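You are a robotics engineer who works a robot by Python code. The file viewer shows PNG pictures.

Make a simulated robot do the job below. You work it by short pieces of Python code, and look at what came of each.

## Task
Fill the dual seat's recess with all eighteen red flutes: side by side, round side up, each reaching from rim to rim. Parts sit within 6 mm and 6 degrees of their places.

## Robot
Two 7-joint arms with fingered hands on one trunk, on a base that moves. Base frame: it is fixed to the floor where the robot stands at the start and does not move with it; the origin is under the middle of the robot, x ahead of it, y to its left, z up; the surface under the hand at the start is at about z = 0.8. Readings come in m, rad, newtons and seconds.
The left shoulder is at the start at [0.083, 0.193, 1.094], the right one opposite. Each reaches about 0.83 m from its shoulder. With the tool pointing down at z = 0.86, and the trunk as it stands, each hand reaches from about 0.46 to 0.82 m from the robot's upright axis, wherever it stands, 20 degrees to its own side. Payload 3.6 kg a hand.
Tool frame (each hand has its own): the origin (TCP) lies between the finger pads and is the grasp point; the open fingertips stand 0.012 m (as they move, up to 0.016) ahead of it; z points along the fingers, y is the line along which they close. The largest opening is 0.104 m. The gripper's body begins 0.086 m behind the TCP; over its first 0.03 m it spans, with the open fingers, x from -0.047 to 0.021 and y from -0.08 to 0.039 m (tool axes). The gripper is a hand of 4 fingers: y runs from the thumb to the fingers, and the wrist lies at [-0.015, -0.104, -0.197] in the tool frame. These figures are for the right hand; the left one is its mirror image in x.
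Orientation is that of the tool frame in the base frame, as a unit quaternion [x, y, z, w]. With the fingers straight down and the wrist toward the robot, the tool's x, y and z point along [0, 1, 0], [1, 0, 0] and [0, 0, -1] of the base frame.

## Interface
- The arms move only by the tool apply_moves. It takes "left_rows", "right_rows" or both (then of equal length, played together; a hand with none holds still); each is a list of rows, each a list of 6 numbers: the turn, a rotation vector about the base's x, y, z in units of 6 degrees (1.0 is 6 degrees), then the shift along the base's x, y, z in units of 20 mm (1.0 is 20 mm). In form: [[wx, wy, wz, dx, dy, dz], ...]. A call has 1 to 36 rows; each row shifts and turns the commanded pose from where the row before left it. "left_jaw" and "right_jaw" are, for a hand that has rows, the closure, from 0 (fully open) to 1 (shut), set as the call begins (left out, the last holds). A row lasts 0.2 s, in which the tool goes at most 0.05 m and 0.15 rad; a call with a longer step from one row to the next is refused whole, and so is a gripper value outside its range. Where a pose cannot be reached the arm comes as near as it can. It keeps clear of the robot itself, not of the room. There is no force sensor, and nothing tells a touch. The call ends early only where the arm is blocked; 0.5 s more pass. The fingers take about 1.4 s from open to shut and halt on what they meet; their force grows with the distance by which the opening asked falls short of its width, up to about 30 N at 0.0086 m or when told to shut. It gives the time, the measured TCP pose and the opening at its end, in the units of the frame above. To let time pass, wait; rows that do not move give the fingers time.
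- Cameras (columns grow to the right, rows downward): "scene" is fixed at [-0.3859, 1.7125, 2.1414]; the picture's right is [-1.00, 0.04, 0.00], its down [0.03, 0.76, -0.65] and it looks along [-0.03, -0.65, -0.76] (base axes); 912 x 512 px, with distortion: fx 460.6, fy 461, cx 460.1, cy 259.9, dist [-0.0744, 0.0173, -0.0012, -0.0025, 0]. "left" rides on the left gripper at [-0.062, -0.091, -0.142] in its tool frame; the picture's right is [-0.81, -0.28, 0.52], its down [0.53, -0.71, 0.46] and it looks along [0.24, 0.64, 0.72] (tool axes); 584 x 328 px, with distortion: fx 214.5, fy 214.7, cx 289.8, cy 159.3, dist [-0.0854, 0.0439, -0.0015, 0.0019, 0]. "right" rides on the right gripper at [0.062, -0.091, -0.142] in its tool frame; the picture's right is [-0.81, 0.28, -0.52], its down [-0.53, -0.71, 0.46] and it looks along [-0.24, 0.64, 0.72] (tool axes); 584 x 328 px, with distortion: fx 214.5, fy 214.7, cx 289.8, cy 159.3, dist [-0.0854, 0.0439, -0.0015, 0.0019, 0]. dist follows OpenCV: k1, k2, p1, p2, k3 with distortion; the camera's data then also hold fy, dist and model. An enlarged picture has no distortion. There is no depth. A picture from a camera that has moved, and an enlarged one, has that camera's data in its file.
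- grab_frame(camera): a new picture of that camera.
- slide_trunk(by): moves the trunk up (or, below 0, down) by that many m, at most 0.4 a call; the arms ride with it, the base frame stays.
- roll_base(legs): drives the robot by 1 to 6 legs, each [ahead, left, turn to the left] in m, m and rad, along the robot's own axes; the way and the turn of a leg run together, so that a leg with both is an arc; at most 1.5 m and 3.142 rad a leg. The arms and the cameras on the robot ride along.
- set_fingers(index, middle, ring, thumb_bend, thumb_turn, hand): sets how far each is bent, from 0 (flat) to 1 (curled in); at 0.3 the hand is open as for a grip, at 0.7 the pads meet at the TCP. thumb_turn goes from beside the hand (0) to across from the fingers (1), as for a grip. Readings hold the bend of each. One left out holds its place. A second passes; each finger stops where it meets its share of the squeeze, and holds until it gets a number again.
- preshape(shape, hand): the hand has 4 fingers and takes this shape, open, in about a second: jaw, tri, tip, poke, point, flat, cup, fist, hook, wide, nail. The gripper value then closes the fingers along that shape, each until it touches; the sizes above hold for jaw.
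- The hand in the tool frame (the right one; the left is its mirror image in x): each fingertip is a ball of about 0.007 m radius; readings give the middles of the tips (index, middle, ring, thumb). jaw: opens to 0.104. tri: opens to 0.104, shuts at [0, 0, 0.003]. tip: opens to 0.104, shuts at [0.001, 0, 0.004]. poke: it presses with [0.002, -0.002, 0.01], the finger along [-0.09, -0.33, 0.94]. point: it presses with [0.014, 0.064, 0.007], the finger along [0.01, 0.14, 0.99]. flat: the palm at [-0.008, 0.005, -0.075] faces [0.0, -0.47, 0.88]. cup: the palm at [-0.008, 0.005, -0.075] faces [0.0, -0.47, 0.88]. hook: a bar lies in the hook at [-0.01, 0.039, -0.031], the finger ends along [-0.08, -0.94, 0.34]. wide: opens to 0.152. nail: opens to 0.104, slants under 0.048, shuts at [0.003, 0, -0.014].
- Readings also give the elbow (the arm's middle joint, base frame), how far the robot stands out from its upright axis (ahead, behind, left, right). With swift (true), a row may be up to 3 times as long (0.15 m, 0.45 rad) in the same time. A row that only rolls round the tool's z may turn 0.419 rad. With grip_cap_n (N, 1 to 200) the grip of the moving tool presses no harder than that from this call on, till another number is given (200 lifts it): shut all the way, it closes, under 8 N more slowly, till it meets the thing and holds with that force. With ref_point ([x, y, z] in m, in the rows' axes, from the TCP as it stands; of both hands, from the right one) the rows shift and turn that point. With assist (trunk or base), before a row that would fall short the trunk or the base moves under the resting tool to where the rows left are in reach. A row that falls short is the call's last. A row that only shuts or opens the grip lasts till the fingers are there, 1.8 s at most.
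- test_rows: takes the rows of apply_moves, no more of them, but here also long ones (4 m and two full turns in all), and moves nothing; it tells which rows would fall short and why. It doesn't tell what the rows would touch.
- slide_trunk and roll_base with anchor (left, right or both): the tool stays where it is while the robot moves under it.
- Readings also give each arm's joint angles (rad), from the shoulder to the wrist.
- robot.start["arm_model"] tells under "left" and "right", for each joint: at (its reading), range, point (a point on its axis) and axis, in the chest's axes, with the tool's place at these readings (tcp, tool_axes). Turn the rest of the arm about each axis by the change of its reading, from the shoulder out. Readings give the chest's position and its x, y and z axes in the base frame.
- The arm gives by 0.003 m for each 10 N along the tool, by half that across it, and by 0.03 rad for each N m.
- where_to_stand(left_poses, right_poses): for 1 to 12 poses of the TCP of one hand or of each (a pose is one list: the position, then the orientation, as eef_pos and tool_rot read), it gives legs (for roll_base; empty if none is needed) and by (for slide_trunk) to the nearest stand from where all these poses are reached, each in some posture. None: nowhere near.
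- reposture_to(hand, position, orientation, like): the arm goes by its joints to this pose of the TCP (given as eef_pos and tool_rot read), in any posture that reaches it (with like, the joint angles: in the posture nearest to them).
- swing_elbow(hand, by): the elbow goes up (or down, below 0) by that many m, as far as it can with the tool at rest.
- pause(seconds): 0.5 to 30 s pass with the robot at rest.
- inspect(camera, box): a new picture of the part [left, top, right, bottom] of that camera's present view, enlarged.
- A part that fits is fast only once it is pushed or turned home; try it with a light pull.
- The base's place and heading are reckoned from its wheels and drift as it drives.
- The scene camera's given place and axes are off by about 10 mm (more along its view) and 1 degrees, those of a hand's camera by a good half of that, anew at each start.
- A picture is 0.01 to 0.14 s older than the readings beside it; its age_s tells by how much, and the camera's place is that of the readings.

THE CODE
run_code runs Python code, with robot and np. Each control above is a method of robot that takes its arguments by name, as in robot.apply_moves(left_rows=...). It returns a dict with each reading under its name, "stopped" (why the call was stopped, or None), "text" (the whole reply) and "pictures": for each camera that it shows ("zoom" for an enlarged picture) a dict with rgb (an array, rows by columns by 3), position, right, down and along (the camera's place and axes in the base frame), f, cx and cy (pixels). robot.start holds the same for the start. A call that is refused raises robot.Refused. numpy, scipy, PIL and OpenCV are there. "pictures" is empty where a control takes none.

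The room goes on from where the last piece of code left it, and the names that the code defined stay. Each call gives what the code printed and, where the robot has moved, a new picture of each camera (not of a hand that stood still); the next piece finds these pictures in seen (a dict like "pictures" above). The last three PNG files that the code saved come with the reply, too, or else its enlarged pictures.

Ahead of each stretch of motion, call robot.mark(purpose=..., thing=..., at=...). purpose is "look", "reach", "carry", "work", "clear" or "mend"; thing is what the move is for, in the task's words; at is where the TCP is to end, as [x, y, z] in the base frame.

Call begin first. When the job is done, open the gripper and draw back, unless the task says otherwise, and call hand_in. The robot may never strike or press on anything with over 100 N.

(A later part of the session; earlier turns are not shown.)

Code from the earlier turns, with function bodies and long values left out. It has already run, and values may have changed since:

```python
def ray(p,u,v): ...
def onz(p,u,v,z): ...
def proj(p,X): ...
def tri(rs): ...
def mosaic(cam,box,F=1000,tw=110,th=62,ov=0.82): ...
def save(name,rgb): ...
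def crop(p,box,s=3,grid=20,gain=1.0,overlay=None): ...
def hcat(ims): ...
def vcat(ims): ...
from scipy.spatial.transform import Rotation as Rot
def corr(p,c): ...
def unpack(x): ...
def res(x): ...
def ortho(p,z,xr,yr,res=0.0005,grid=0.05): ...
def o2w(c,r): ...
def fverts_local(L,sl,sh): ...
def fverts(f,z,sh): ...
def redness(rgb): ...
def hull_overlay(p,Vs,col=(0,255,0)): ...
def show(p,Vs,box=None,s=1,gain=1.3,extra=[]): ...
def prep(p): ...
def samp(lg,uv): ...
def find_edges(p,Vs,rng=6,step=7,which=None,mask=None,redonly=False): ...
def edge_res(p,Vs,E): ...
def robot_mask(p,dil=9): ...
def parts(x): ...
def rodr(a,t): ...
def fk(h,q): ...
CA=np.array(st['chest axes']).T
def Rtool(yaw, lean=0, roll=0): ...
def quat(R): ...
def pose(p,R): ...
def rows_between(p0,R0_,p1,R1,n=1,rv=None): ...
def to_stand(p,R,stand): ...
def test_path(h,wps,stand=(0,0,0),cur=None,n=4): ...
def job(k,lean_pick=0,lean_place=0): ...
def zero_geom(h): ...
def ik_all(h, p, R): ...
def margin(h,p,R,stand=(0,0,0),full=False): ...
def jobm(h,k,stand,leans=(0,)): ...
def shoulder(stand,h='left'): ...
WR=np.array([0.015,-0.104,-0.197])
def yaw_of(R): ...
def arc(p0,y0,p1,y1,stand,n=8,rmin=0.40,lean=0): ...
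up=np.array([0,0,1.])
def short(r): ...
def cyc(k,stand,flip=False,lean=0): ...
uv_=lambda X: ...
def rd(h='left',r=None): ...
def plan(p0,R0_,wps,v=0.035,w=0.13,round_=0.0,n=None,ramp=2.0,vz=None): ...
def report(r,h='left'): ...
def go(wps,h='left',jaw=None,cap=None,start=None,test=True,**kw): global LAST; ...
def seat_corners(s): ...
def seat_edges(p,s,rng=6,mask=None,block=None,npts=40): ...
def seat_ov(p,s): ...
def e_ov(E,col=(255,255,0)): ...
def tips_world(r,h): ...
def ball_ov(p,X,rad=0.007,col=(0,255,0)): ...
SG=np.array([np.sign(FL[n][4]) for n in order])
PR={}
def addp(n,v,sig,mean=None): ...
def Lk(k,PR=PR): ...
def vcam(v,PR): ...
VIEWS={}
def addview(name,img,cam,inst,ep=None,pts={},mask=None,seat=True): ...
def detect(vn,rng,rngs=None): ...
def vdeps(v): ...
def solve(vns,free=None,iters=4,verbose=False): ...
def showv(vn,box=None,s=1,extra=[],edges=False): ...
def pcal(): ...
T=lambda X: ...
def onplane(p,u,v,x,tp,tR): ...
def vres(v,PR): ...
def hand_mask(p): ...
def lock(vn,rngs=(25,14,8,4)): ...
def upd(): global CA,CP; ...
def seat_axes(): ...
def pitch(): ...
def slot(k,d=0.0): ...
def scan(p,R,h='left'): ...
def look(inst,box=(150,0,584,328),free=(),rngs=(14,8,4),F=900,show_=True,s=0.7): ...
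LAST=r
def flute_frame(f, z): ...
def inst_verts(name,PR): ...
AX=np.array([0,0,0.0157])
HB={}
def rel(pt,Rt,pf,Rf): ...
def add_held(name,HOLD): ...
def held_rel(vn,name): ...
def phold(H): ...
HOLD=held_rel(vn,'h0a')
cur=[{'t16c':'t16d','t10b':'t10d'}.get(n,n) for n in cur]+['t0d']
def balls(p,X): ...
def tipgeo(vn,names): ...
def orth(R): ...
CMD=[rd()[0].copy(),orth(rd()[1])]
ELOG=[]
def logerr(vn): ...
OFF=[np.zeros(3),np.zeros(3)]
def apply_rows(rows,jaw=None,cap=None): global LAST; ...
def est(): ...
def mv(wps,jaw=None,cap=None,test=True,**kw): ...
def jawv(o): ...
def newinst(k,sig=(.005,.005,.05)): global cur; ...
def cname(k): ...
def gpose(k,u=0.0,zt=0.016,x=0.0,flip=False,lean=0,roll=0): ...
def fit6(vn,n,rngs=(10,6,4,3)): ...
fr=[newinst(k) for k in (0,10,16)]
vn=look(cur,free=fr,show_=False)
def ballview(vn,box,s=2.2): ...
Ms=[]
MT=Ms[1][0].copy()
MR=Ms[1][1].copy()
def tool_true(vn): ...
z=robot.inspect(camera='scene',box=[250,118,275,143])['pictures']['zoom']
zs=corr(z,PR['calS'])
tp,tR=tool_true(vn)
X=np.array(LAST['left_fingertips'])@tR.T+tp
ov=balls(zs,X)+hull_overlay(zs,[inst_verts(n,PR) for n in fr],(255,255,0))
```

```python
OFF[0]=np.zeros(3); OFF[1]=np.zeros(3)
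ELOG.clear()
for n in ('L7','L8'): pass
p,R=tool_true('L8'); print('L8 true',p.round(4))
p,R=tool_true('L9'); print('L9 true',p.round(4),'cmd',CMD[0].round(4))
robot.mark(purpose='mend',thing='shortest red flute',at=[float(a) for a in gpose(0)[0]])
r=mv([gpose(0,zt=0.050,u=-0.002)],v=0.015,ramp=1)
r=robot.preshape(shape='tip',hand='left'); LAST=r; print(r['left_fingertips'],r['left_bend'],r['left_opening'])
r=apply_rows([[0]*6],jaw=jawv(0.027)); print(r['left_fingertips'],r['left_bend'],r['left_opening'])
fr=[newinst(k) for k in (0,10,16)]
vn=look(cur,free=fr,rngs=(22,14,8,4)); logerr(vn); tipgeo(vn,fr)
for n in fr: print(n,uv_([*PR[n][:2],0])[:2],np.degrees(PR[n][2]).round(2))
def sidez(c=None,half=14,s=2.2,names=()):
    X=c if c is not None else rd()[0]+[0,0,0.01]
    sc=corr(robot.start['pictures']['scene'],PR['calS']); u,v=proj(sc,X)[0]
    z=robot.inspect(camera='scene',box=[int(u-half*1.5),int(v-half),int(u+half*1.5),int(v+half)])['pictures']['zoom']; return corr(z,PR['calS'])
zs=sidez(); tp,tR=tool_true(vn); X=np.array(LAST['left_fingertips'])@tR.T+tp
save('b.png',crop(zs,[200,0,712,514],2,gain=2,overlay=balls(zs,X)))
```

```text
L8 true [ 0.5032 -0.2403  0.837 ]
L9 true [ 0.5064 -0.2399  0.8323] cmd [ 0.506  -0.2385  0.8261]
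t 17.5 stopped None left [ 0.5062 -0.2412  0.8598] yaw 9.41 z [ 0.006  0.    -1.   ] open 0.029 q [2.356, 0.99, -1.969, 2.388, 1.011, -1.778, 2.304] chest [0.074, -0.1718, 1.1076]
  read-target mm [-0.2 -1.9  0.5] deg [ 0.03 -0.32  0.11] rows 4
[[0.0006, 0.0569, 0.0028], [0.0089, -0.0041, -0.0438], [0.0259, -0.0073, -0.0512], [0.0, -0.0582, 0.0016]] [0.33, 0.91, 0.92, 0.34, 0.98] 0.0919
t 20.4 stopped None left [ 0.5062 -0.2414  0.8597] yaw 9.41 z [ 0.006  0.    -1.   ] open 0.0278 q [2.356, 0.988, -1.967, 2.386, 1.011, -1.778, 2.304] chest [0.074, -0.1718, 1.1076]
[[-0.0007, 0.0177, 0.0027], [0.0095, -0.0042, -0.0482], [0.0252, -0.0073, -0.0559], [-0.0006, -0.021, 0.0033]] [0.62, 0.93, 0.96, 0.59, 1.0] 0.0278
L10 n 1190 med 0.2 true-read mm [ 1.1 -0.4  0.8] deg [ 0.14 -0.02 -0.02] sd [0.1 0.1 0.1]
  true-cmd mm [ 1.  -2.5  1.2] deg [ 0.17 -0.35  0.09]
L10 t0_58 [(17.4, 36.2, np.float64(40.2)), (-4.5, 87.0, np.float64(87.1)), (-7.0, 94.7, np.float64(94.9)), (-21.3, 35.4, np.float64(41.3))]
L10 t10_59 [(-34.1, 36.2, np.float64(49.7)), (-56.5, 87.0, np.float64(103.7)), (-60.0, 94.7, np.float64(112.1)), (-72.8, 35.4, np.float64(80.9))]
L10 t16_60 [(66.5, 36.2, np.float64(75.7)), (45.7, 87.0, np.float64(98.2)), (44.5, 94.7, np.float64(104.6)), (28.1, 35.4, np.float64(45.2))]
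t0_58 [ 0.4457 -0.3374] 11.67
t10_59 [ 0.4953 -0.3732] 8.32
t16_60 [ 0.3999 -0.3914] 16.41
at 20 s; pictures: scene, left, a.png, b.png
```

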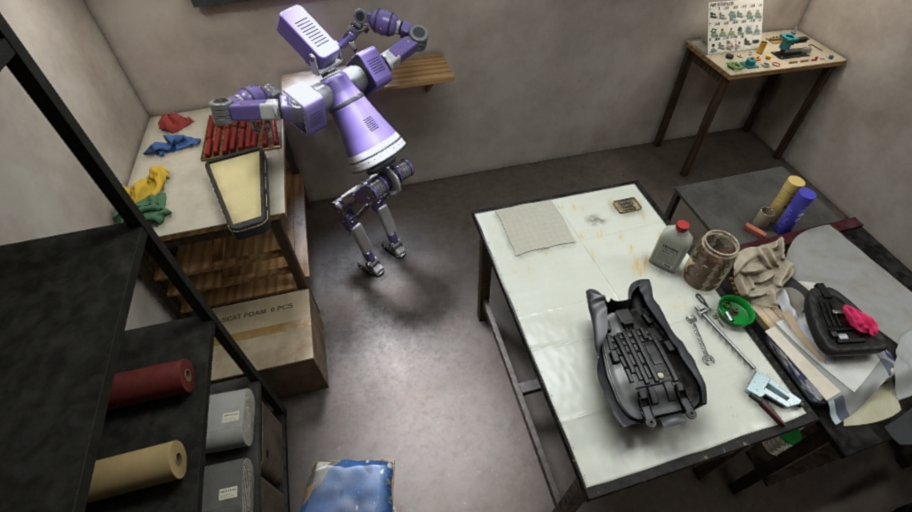

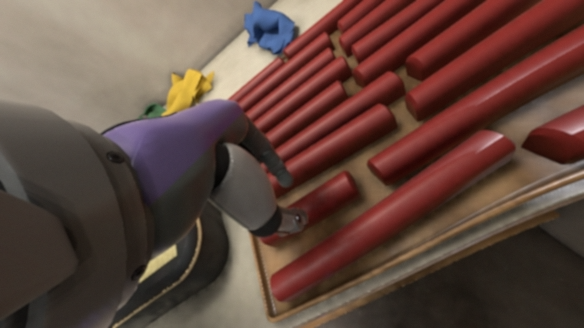

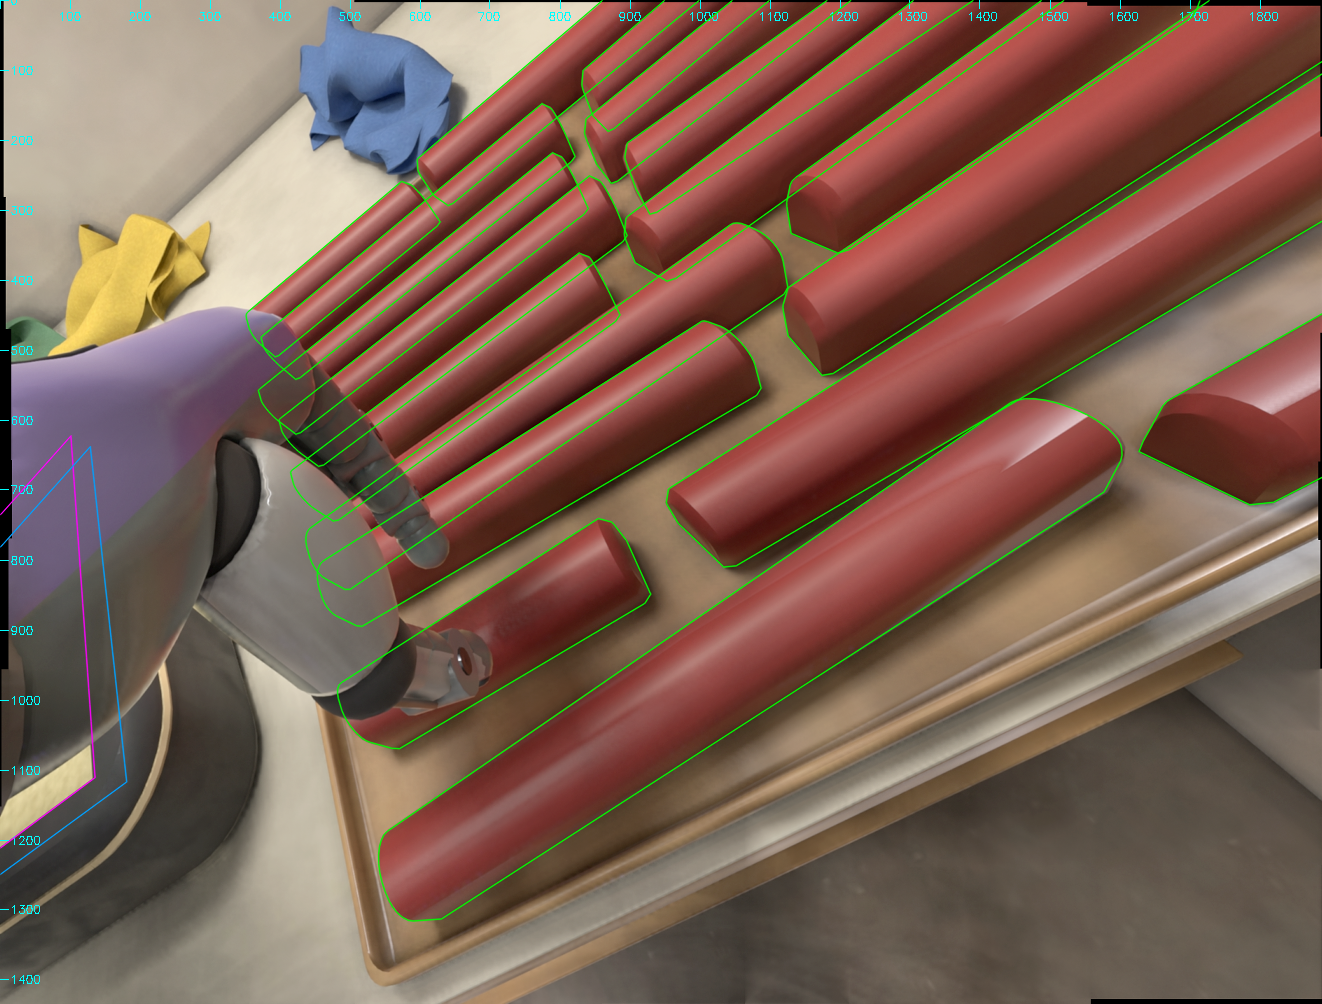

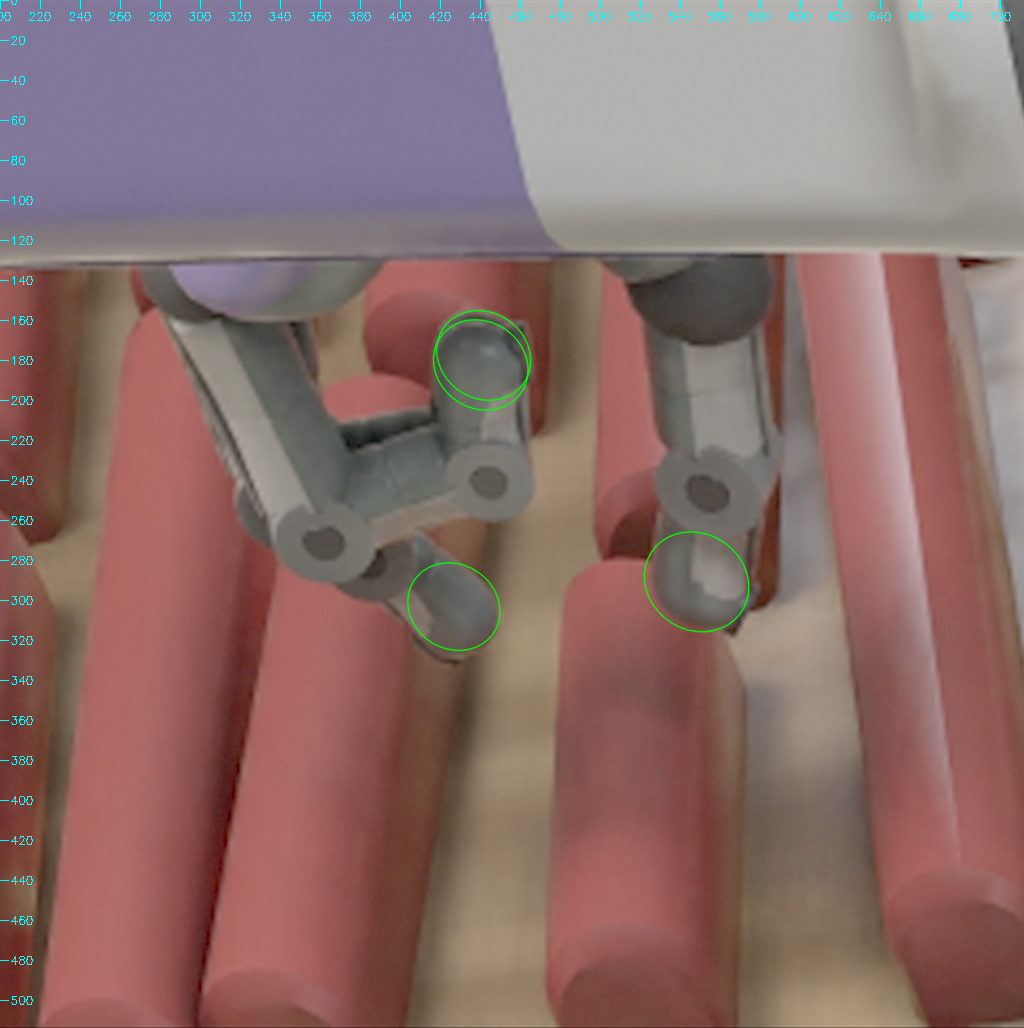

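```python
GC=np.array([-0.0006,-0.0012,0.003])
def gpose(k,u=0.0,zt=0.0155,x=0.0,flip=False,lean=0,roll=0):
    f=PR[cname(k)]; y=np.degrees(f[2])-(180 if flip else 0); R=Rtool(y,lean,roll); R0_=Rtool(y)
    c=np.array([f[0],f[1],PR['ztray'][0]+zt])+R0_[:,1]*u+R0_[:,0]*x
    return c-R@GC,R
def jawt(o): return jawv(o+0.0033)
def refit(vn,ks,rngs=(14,8,4,3)):
    fr=[newinst(k) for k in ks]; v=VIEWS[vn]; v['inst']=list(cur)+[n for n in v['inst'] if n[0]=='h']
    for rng in rngs: detect(vn,rng); solve([vn],free=[v['dn']]+fr,iters=2)
    return fr
refit(vn,[15]); print(uv_([*PR[cname(15)][:2],0])[:2],np.degrees(PR[cname(15)][2]))
OFF[0]=np.array([.0004,-.0015,.0005])
r=mv([gpose(0,zt=0.032),gpose(0)],jaw=jawt(0.030),v=[0.012,0.008],ramp=1.2); print(r['left_fingertips'])
r=apply_rows([[0]*6],jaw=1.0,cap=8); print(r['left_fingertips'],r['left_bend'])
fr=[newinst(0)]
vn=look(cur,free=fr); logerr(vn); tipgeo(vn,fr)
zs=sidez(); tp,tR=tool_true(vn); X=np.array(LAST['left_fingertips'])@tR.T+tp
save('b.png',crop(zs,[200,0,712,514],2,gain=2,overlay=balls(zs,X)))
```

```text
[ 0.5235 -0.3886] 10.297788600270087
t 21.7 stopped None left [ 0.5065 -0.2369  0.8239] yaw 11.61 z [ 0.005  0.003 -1.   ] open 0.0352 q [2.26, 0.974, -2.005, 2.36, 0.92, -1.759, 2.374] chest [0.074, -0.1719, 1.1076]
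  read-target mm [-1.1 -1.3 -0.1] deg [ 0.19 -0.31 -0.06] rows 5
[[0.0004, 0.0239, 0.0039], [0.0096, -0.0039, -0.0474], [0.0252, -0.0069, -0.0546], [-0.0002, -0.0255, 0.0037]]
t 23.2 stopped None left [ 0.5064 -0.2369  0.8241] yaw 11.61 z [ 0.005  0.003 -1.   ] open 0.0219 q [2.26, 0.974, -2.005, 2.361, 0.92, -1.759, 2.374] chest [0.074, -0.1718, 1.1076]
[[0.0002, 0.0174, 0.0041], [0.0095, -0.0039, -0.0522], [0.0245, -0.0074, -0.0599], [0.0004, -0.0191, 0.0029]] [0.61, 0.96, 0.98, 0.62, 1.0]
L11 n 1127 med 0.22 true-read mm [0.8 0.2 0.2] deg [-0.02 -0.02 -0.03] sd [0.1 0.1 0. ]
  true-cmd mm [ 0.1 -2.6  0.8] deg [ 0.17 -0.33 -0.09]
L11 t0_63 [(17.2, -1.4, np.float64(17.3)), (-4.4, 54.8, np.float64(55.0)), (-8.0, 62.5, np.float64(63.0)), (-19.3, -0.4, np.float64(19.3))]
at 23 s; pictures: scene, left, a.png, b.png
```

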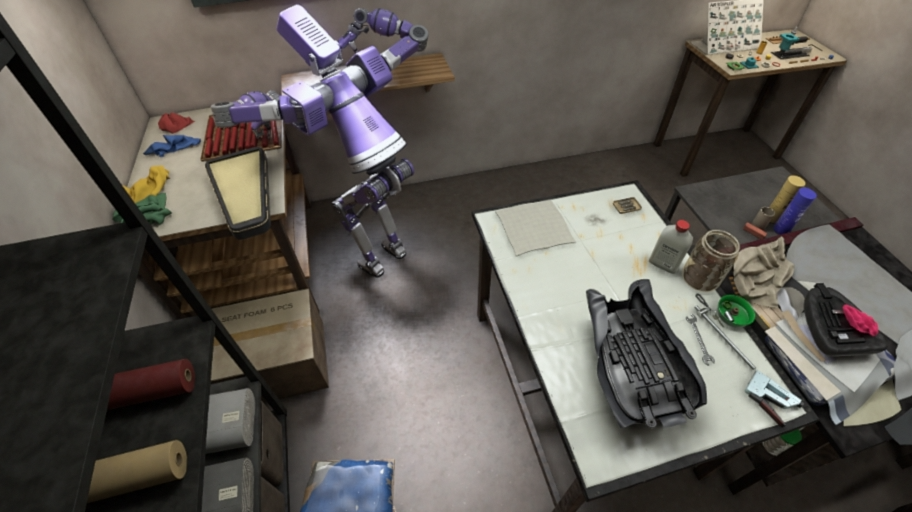

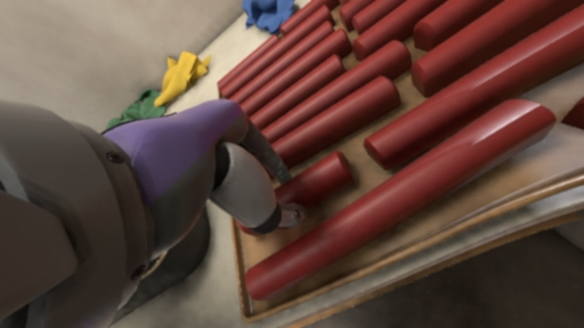

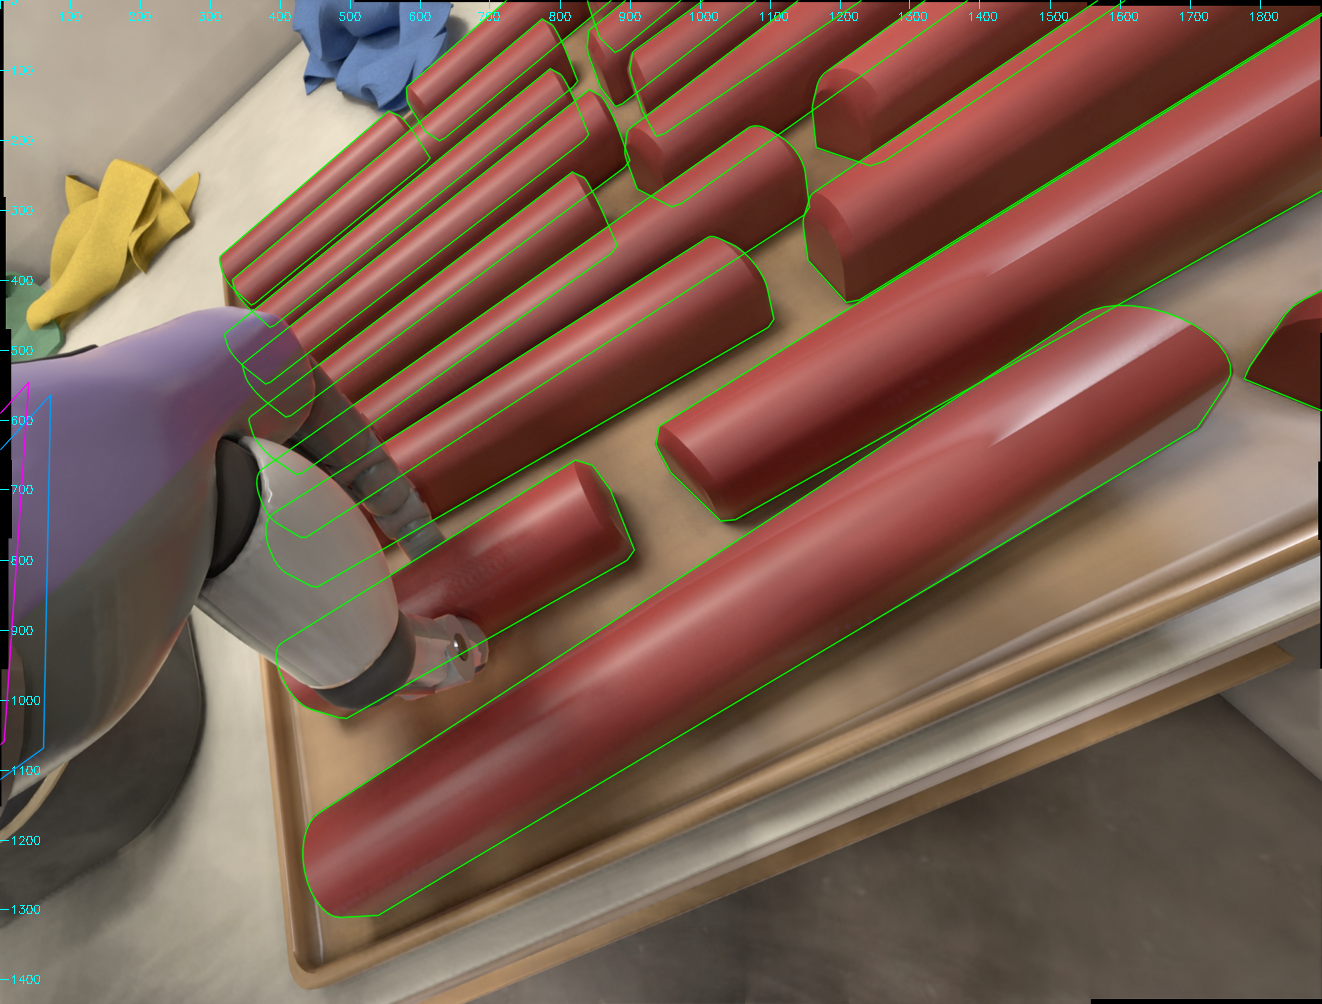

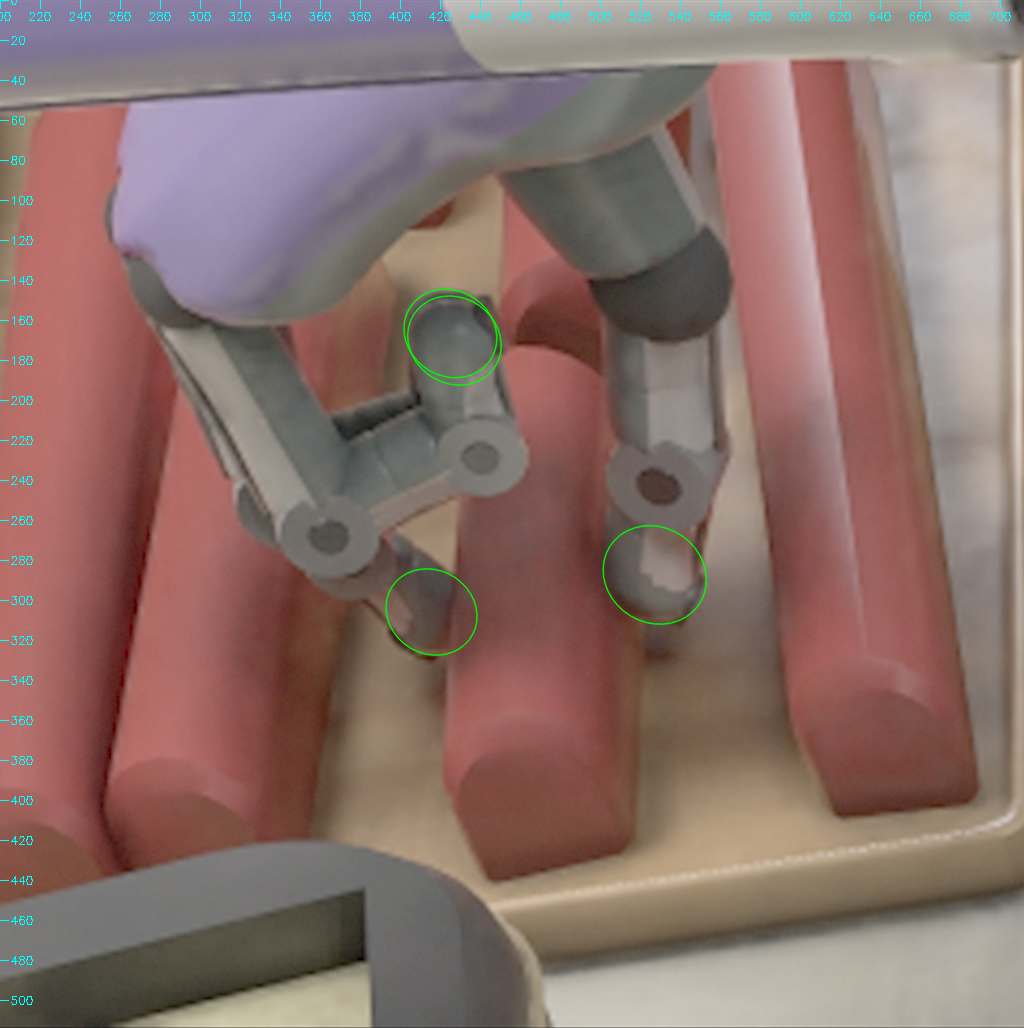

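```python
OFF[0]=np.array([.0003,-.0022,.0008]); OFF[1]=np.radians([.17,-.33,0])
def sethold(k,vn):
    global HOLD,cur,HK
    n=cname(k); pf,Rf=flute_frame(PR[n],PR['ztray'][0]); HOLD=rel(*tool_true(vn),pf+AX,Rf); cur=[a for a in cur if a!=n]; HK=k; phold(HOLD)
def look_held(rngs=(20,12,6,4),free=(),**kw):
    global HOLD
    hn='h%d_%d'%(HK,len(PR)); p,R=est(); HB[hn]=R@HOLD[1]; addp(hn,np.r_[p+R@HOLD[0],0,0,0],[.002,.002,.002,.1,.1,.1])
    vn=look(cur+[hn],free=[hn]+list(free),rngs=rngs,**kw); logerr(vn); HOLD=held_rel(vn,hn); phold(HOLD); return vn
sethold(0,vn)
robot.mark(purpose='carry',thing='shortest red flute',at=[float(a) for a in slot(0)+[0,0,0.02]])
p,R=est(); r=mv([(p+[0,0,0.06],R)],v=0.016,ramp=1.5); print(r['left_fingertips'])
vn=look_held()
```

```text
hold axis centre mm [0.2 0.2 3.1] across [-0.002  1.     0.006] along [1.    0.002 0.002] up [ 0.002  0.006 -1.   ]
t 24.9 stopped None left [ 0.5083 -0.2375  0.8846] yaw 11.61 z [ 0.006  0.001 -1.   ] open 0.0216 q [2.396, 1.009, -1.916, 2.398, 1.089, -1.831, 2.3] chest [0.0739, -0.1718, 1.1081]
  read-target mm [ 0.8 -1.2  0.3] deg [-0.14  0.01 -0.06] rows 6
[[0.0002, 0.0174, 0.0041], [0.0077, -0.0024, -0.0574], [0.0252, -0.0055, -0.0649], [0.0004, -0.0191, 0.0029]]
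L12 n 1262 med 0.21 true-read mm [-0.7  1.5 -0.2] deg [ 0.13 -0.02  0.  ] sd [0.1 0.1 0.1]
  true-cmd mm [ 0.4 -1.8  0.9] deg [ 0.16 -0.34 -0.06]
hold axis centre mm [ 0.4 -0.3 -0.1] across [-0.022  0.997  0.076] along [0.999 0.019 0.034] up [ 0.032  0.076 -0.997]
at 25 s; pictures: scene, left, a.png
```

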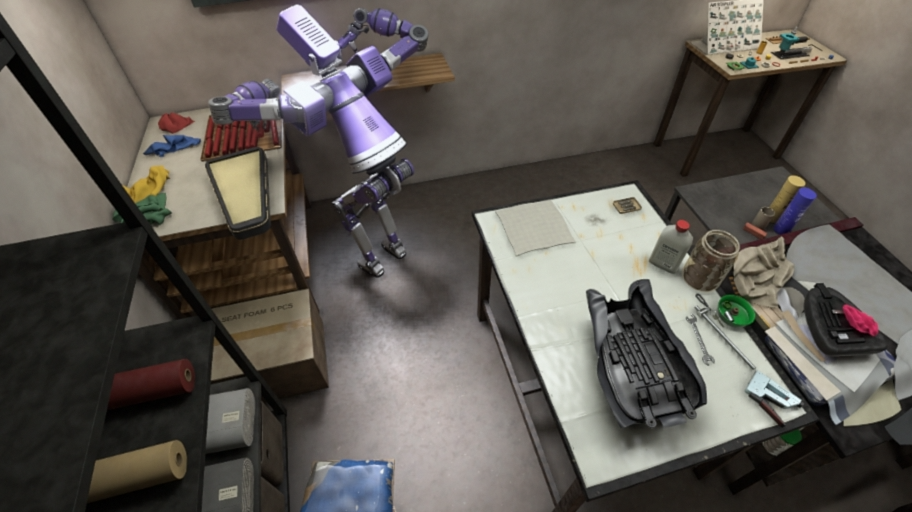

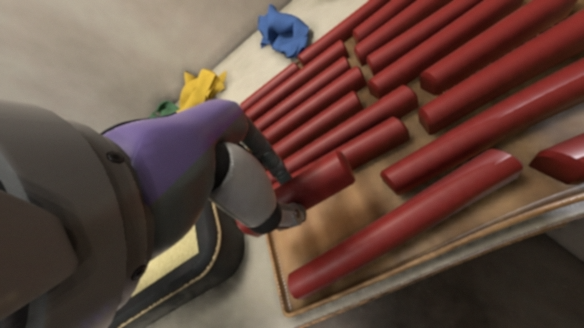

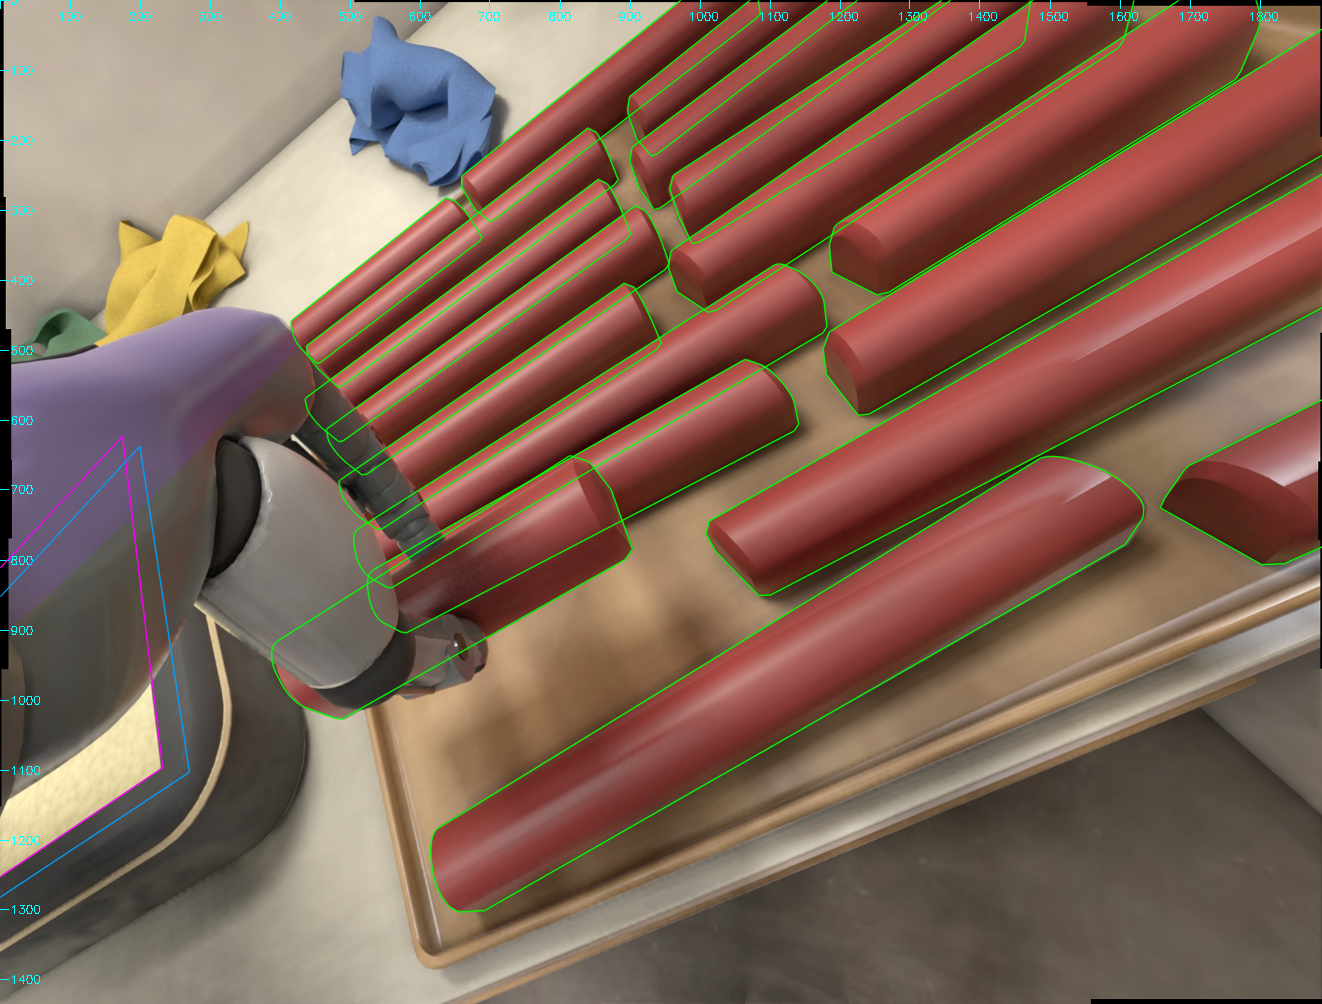

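```python
HOLD=rel(*tool_true('L11'),flute_frame(PR['t0_63'],PR['ztray'][0])[0]+AX,flute_frame(PR['t0_63'],0)[1])
def look_held(rngs=(12,6,4),free=(),**kw):
    global HOLD
    hn='h%d_%d'%(HK,len(PR)); p,R=est(); HB[hn]=R@HOLD[1]; addp(hn,np.r_[p+R@HOLD[0],0,0,0],[.001,.001,.001,.03,.03,.03])
    vn=look(cur+[hn],free=[hn]+list(free),rngs=rngs,**kw); logerr(vn)
    # refit with a tight prior around the known hold
    p,R=tool_true(vn); HB[hn]=R@HOLD[1]; addp(hn,np.r_[p+R@HOLD[0],0,0,0],[.0002,.0002,.0002,.004,.004,.004])
    for rng in (10,5,3): detect(vn,rng); solve([vn],free=[hn],iters=2)
    HOLD=held_rel(vn,hn); phold(HOLD)
    if kw.get('show_',True): save('a.png',showv(vn,s=0.7))
    return vn
def fpose(k,d=0.0,h=0.0,roll=0.0,e=0.0):
    # flute axis-centre pose: pivot edge at offset d toward the wide end, h over the floor, e along the flute
    a,b=seat_axes(); x=-a*SG[k]; Rf=np.stack([x,np.cross(up,x),up],1)
    Rr=Rot.from_rotvec(np.cross(a,up)*np.radians(roll)).as_matrix()
    piv=slot(k,d)-a*PR['shape'][0]/2+up*h+b*e
    return piv+Rr@(a*PR['shape'][0]/2+AX),Rr@Rf
def ppose(k,level=True,**kw):
    pf,Rf=fpose(k,**kw); R=Rf@HOLD[1].T; return pf-R@HOLD[0],R
def arc2(p0,R0_,p1,R1,dyaw,n=10,rmin=0.40,zmin=None):
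    S=np.array(LAST['chest position'])+CA@np.array([.02,.1926,0])
    w0_=p0+R0_@WR-S; w1=p1+R1@WR-S
    r0=np.hypot(*w0_[:2]); r1=np.hypot(*w1[:2]); a0=np.arctan2(w0_[1],w0_[0]); a1=np.arctan2(w1[1],w1[0])
    rm=(r0+r1)/2; rs=np.hypot(*((w0_+w1)/2)[:2]); dip=rm-max(rs,min(rmin,max(r0,r1)))
    Rz=lambda d:Rot.from_euler('z',d,degrees=True).as_matrix()
    rest=Rot.from_matrix((Rz(dyaw)@R0_).T@R1).as_rotvec(); out=[]
    for t in np.arange(1,n+1)/n:
        r=r0+(r1-r0)*t-dip*4*t*(1-t); a=a0+(a1-a0)*t; R=Rz(dyaw*t)@R0_@Rot.from_rotvec(rest*t).as_matrix()
        q=S+[r*np.cos(a),r*np.sin(a),0]-R@WR; q[2]=p0[2]+(p1[2]-p0[2])*t
        out.append((q,R))
    return out
def dyaw(R0_,R1,lo=-180): return (yaw_of(R1)-yaw_of(R0_)-lo)%360+lo
def trial(wps,**kw):
    rows=plan(*est(),wps,**kw)
    if len(rows)>36: rows=plan(*est(),wps,n=36,**{a:b for a,b in kw.items() if a!='n'})
    t=robot.test_rows(left_rows=rows)['text'].split('\n')[0]; return len(rows),t[:260]
for roll in (18,28):
    hv=ppose(0,d=0.008,h=0.025,roll=roll); p,R=est(); top=(hv[0]+[0,0,0.02],hv[1])
    w=[(p+[0,0,0.04],R)]+arc2(p+[0,0,0.04],R,*top,dyaw(R,hv[1]))+[hv,ppose(0,d=0.008,roll=roll),ppose(0,roll=roll)]
    print(roll,hv[0].round(3),hv[1][:,1].round(2),trial(w,v=0.04,round_=0.7))
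```

```text
18 [0.431 0.359 0.897] [ 0.36 -0.88 -0.3 ] (24, 'every row is in reach')
28 [0.432 0.356 0.897] [ 0.33 -0.82 -0.46] (24, 'every row is in reach')
at 25 s; pictures: scene
```

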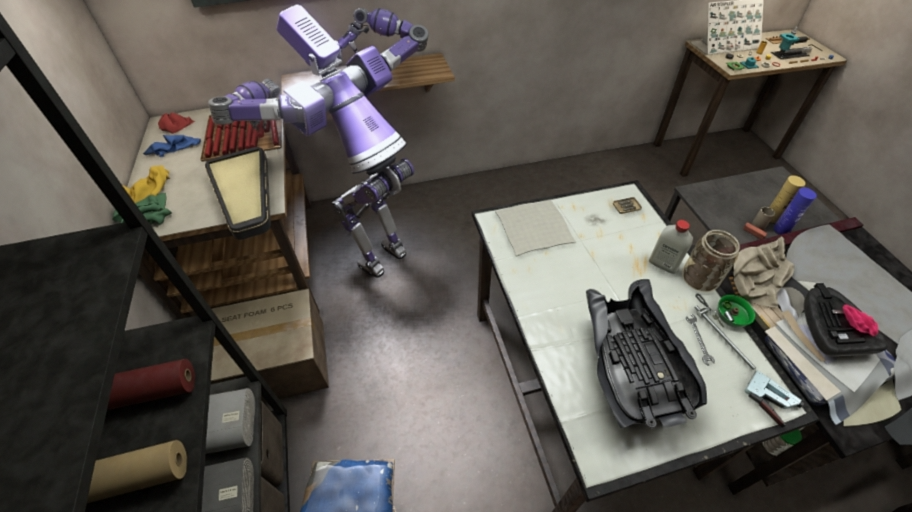

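```python
def carry(k,roll,d=0.008,h=0.025,lift=0.04,lo=-180,rmin=0.40,**kw):
    hv=ppose(k,d=d,h=h,roll=roll); p,R=est(); top=(hv[0]+[0,0,0.022],hv[1])
    w=[(p+[0,0,lift],R)]+arc2(p+[0,0,lift],R,*top,dyaw(R,hv[1],lo),rmin=rmin)+[hv]
    return w
w=carry(0,20)
r=mv(w,v=[0.025]+[0.04]*10+[0.02],round_=0.7); print(r['left_fingertips'])
vn=look_held(rngs=(20,12,6,4))
```

```text
t 30.1 stopped None left [0.4294 0.3603 0.8938] yaw -67.75 z [-0.126  0.313 -0.942] open 0.0216 q [2.33, 2.539, -1.422, 1.454, 1.693, -1.784, -1.487] chest [0.0737, -0.1718, 1.1066]
  read-target mm [-1.7  1.6 -2.9] deg [0.03 0.03 0.21] rows 24
[[0.0002, 0.0174, 0.0041], [0.0077, -0.0024, -0.0574], [0.0252, -0.0055, -0.0649], [0.0004, -0.0191, 0.0029]]
L13 n 0 med nan true-read mm [ 3.5 -1.   2.1] deg [-0.12 -0.13 -0.08] sd [2. 2. 2.]
  true-cmd mm [ 2.1 -1.6  0. ] deg [-0.38 -0.31  0.1 ]
hold axis centre mm [0.2 0.2 3.1] across [-0.002  1.     0.006] along [1.    0.002 0.002] up [ 0.002  0.006 -1.   ]
at 30 s; pictures: scene, left, a.png
```

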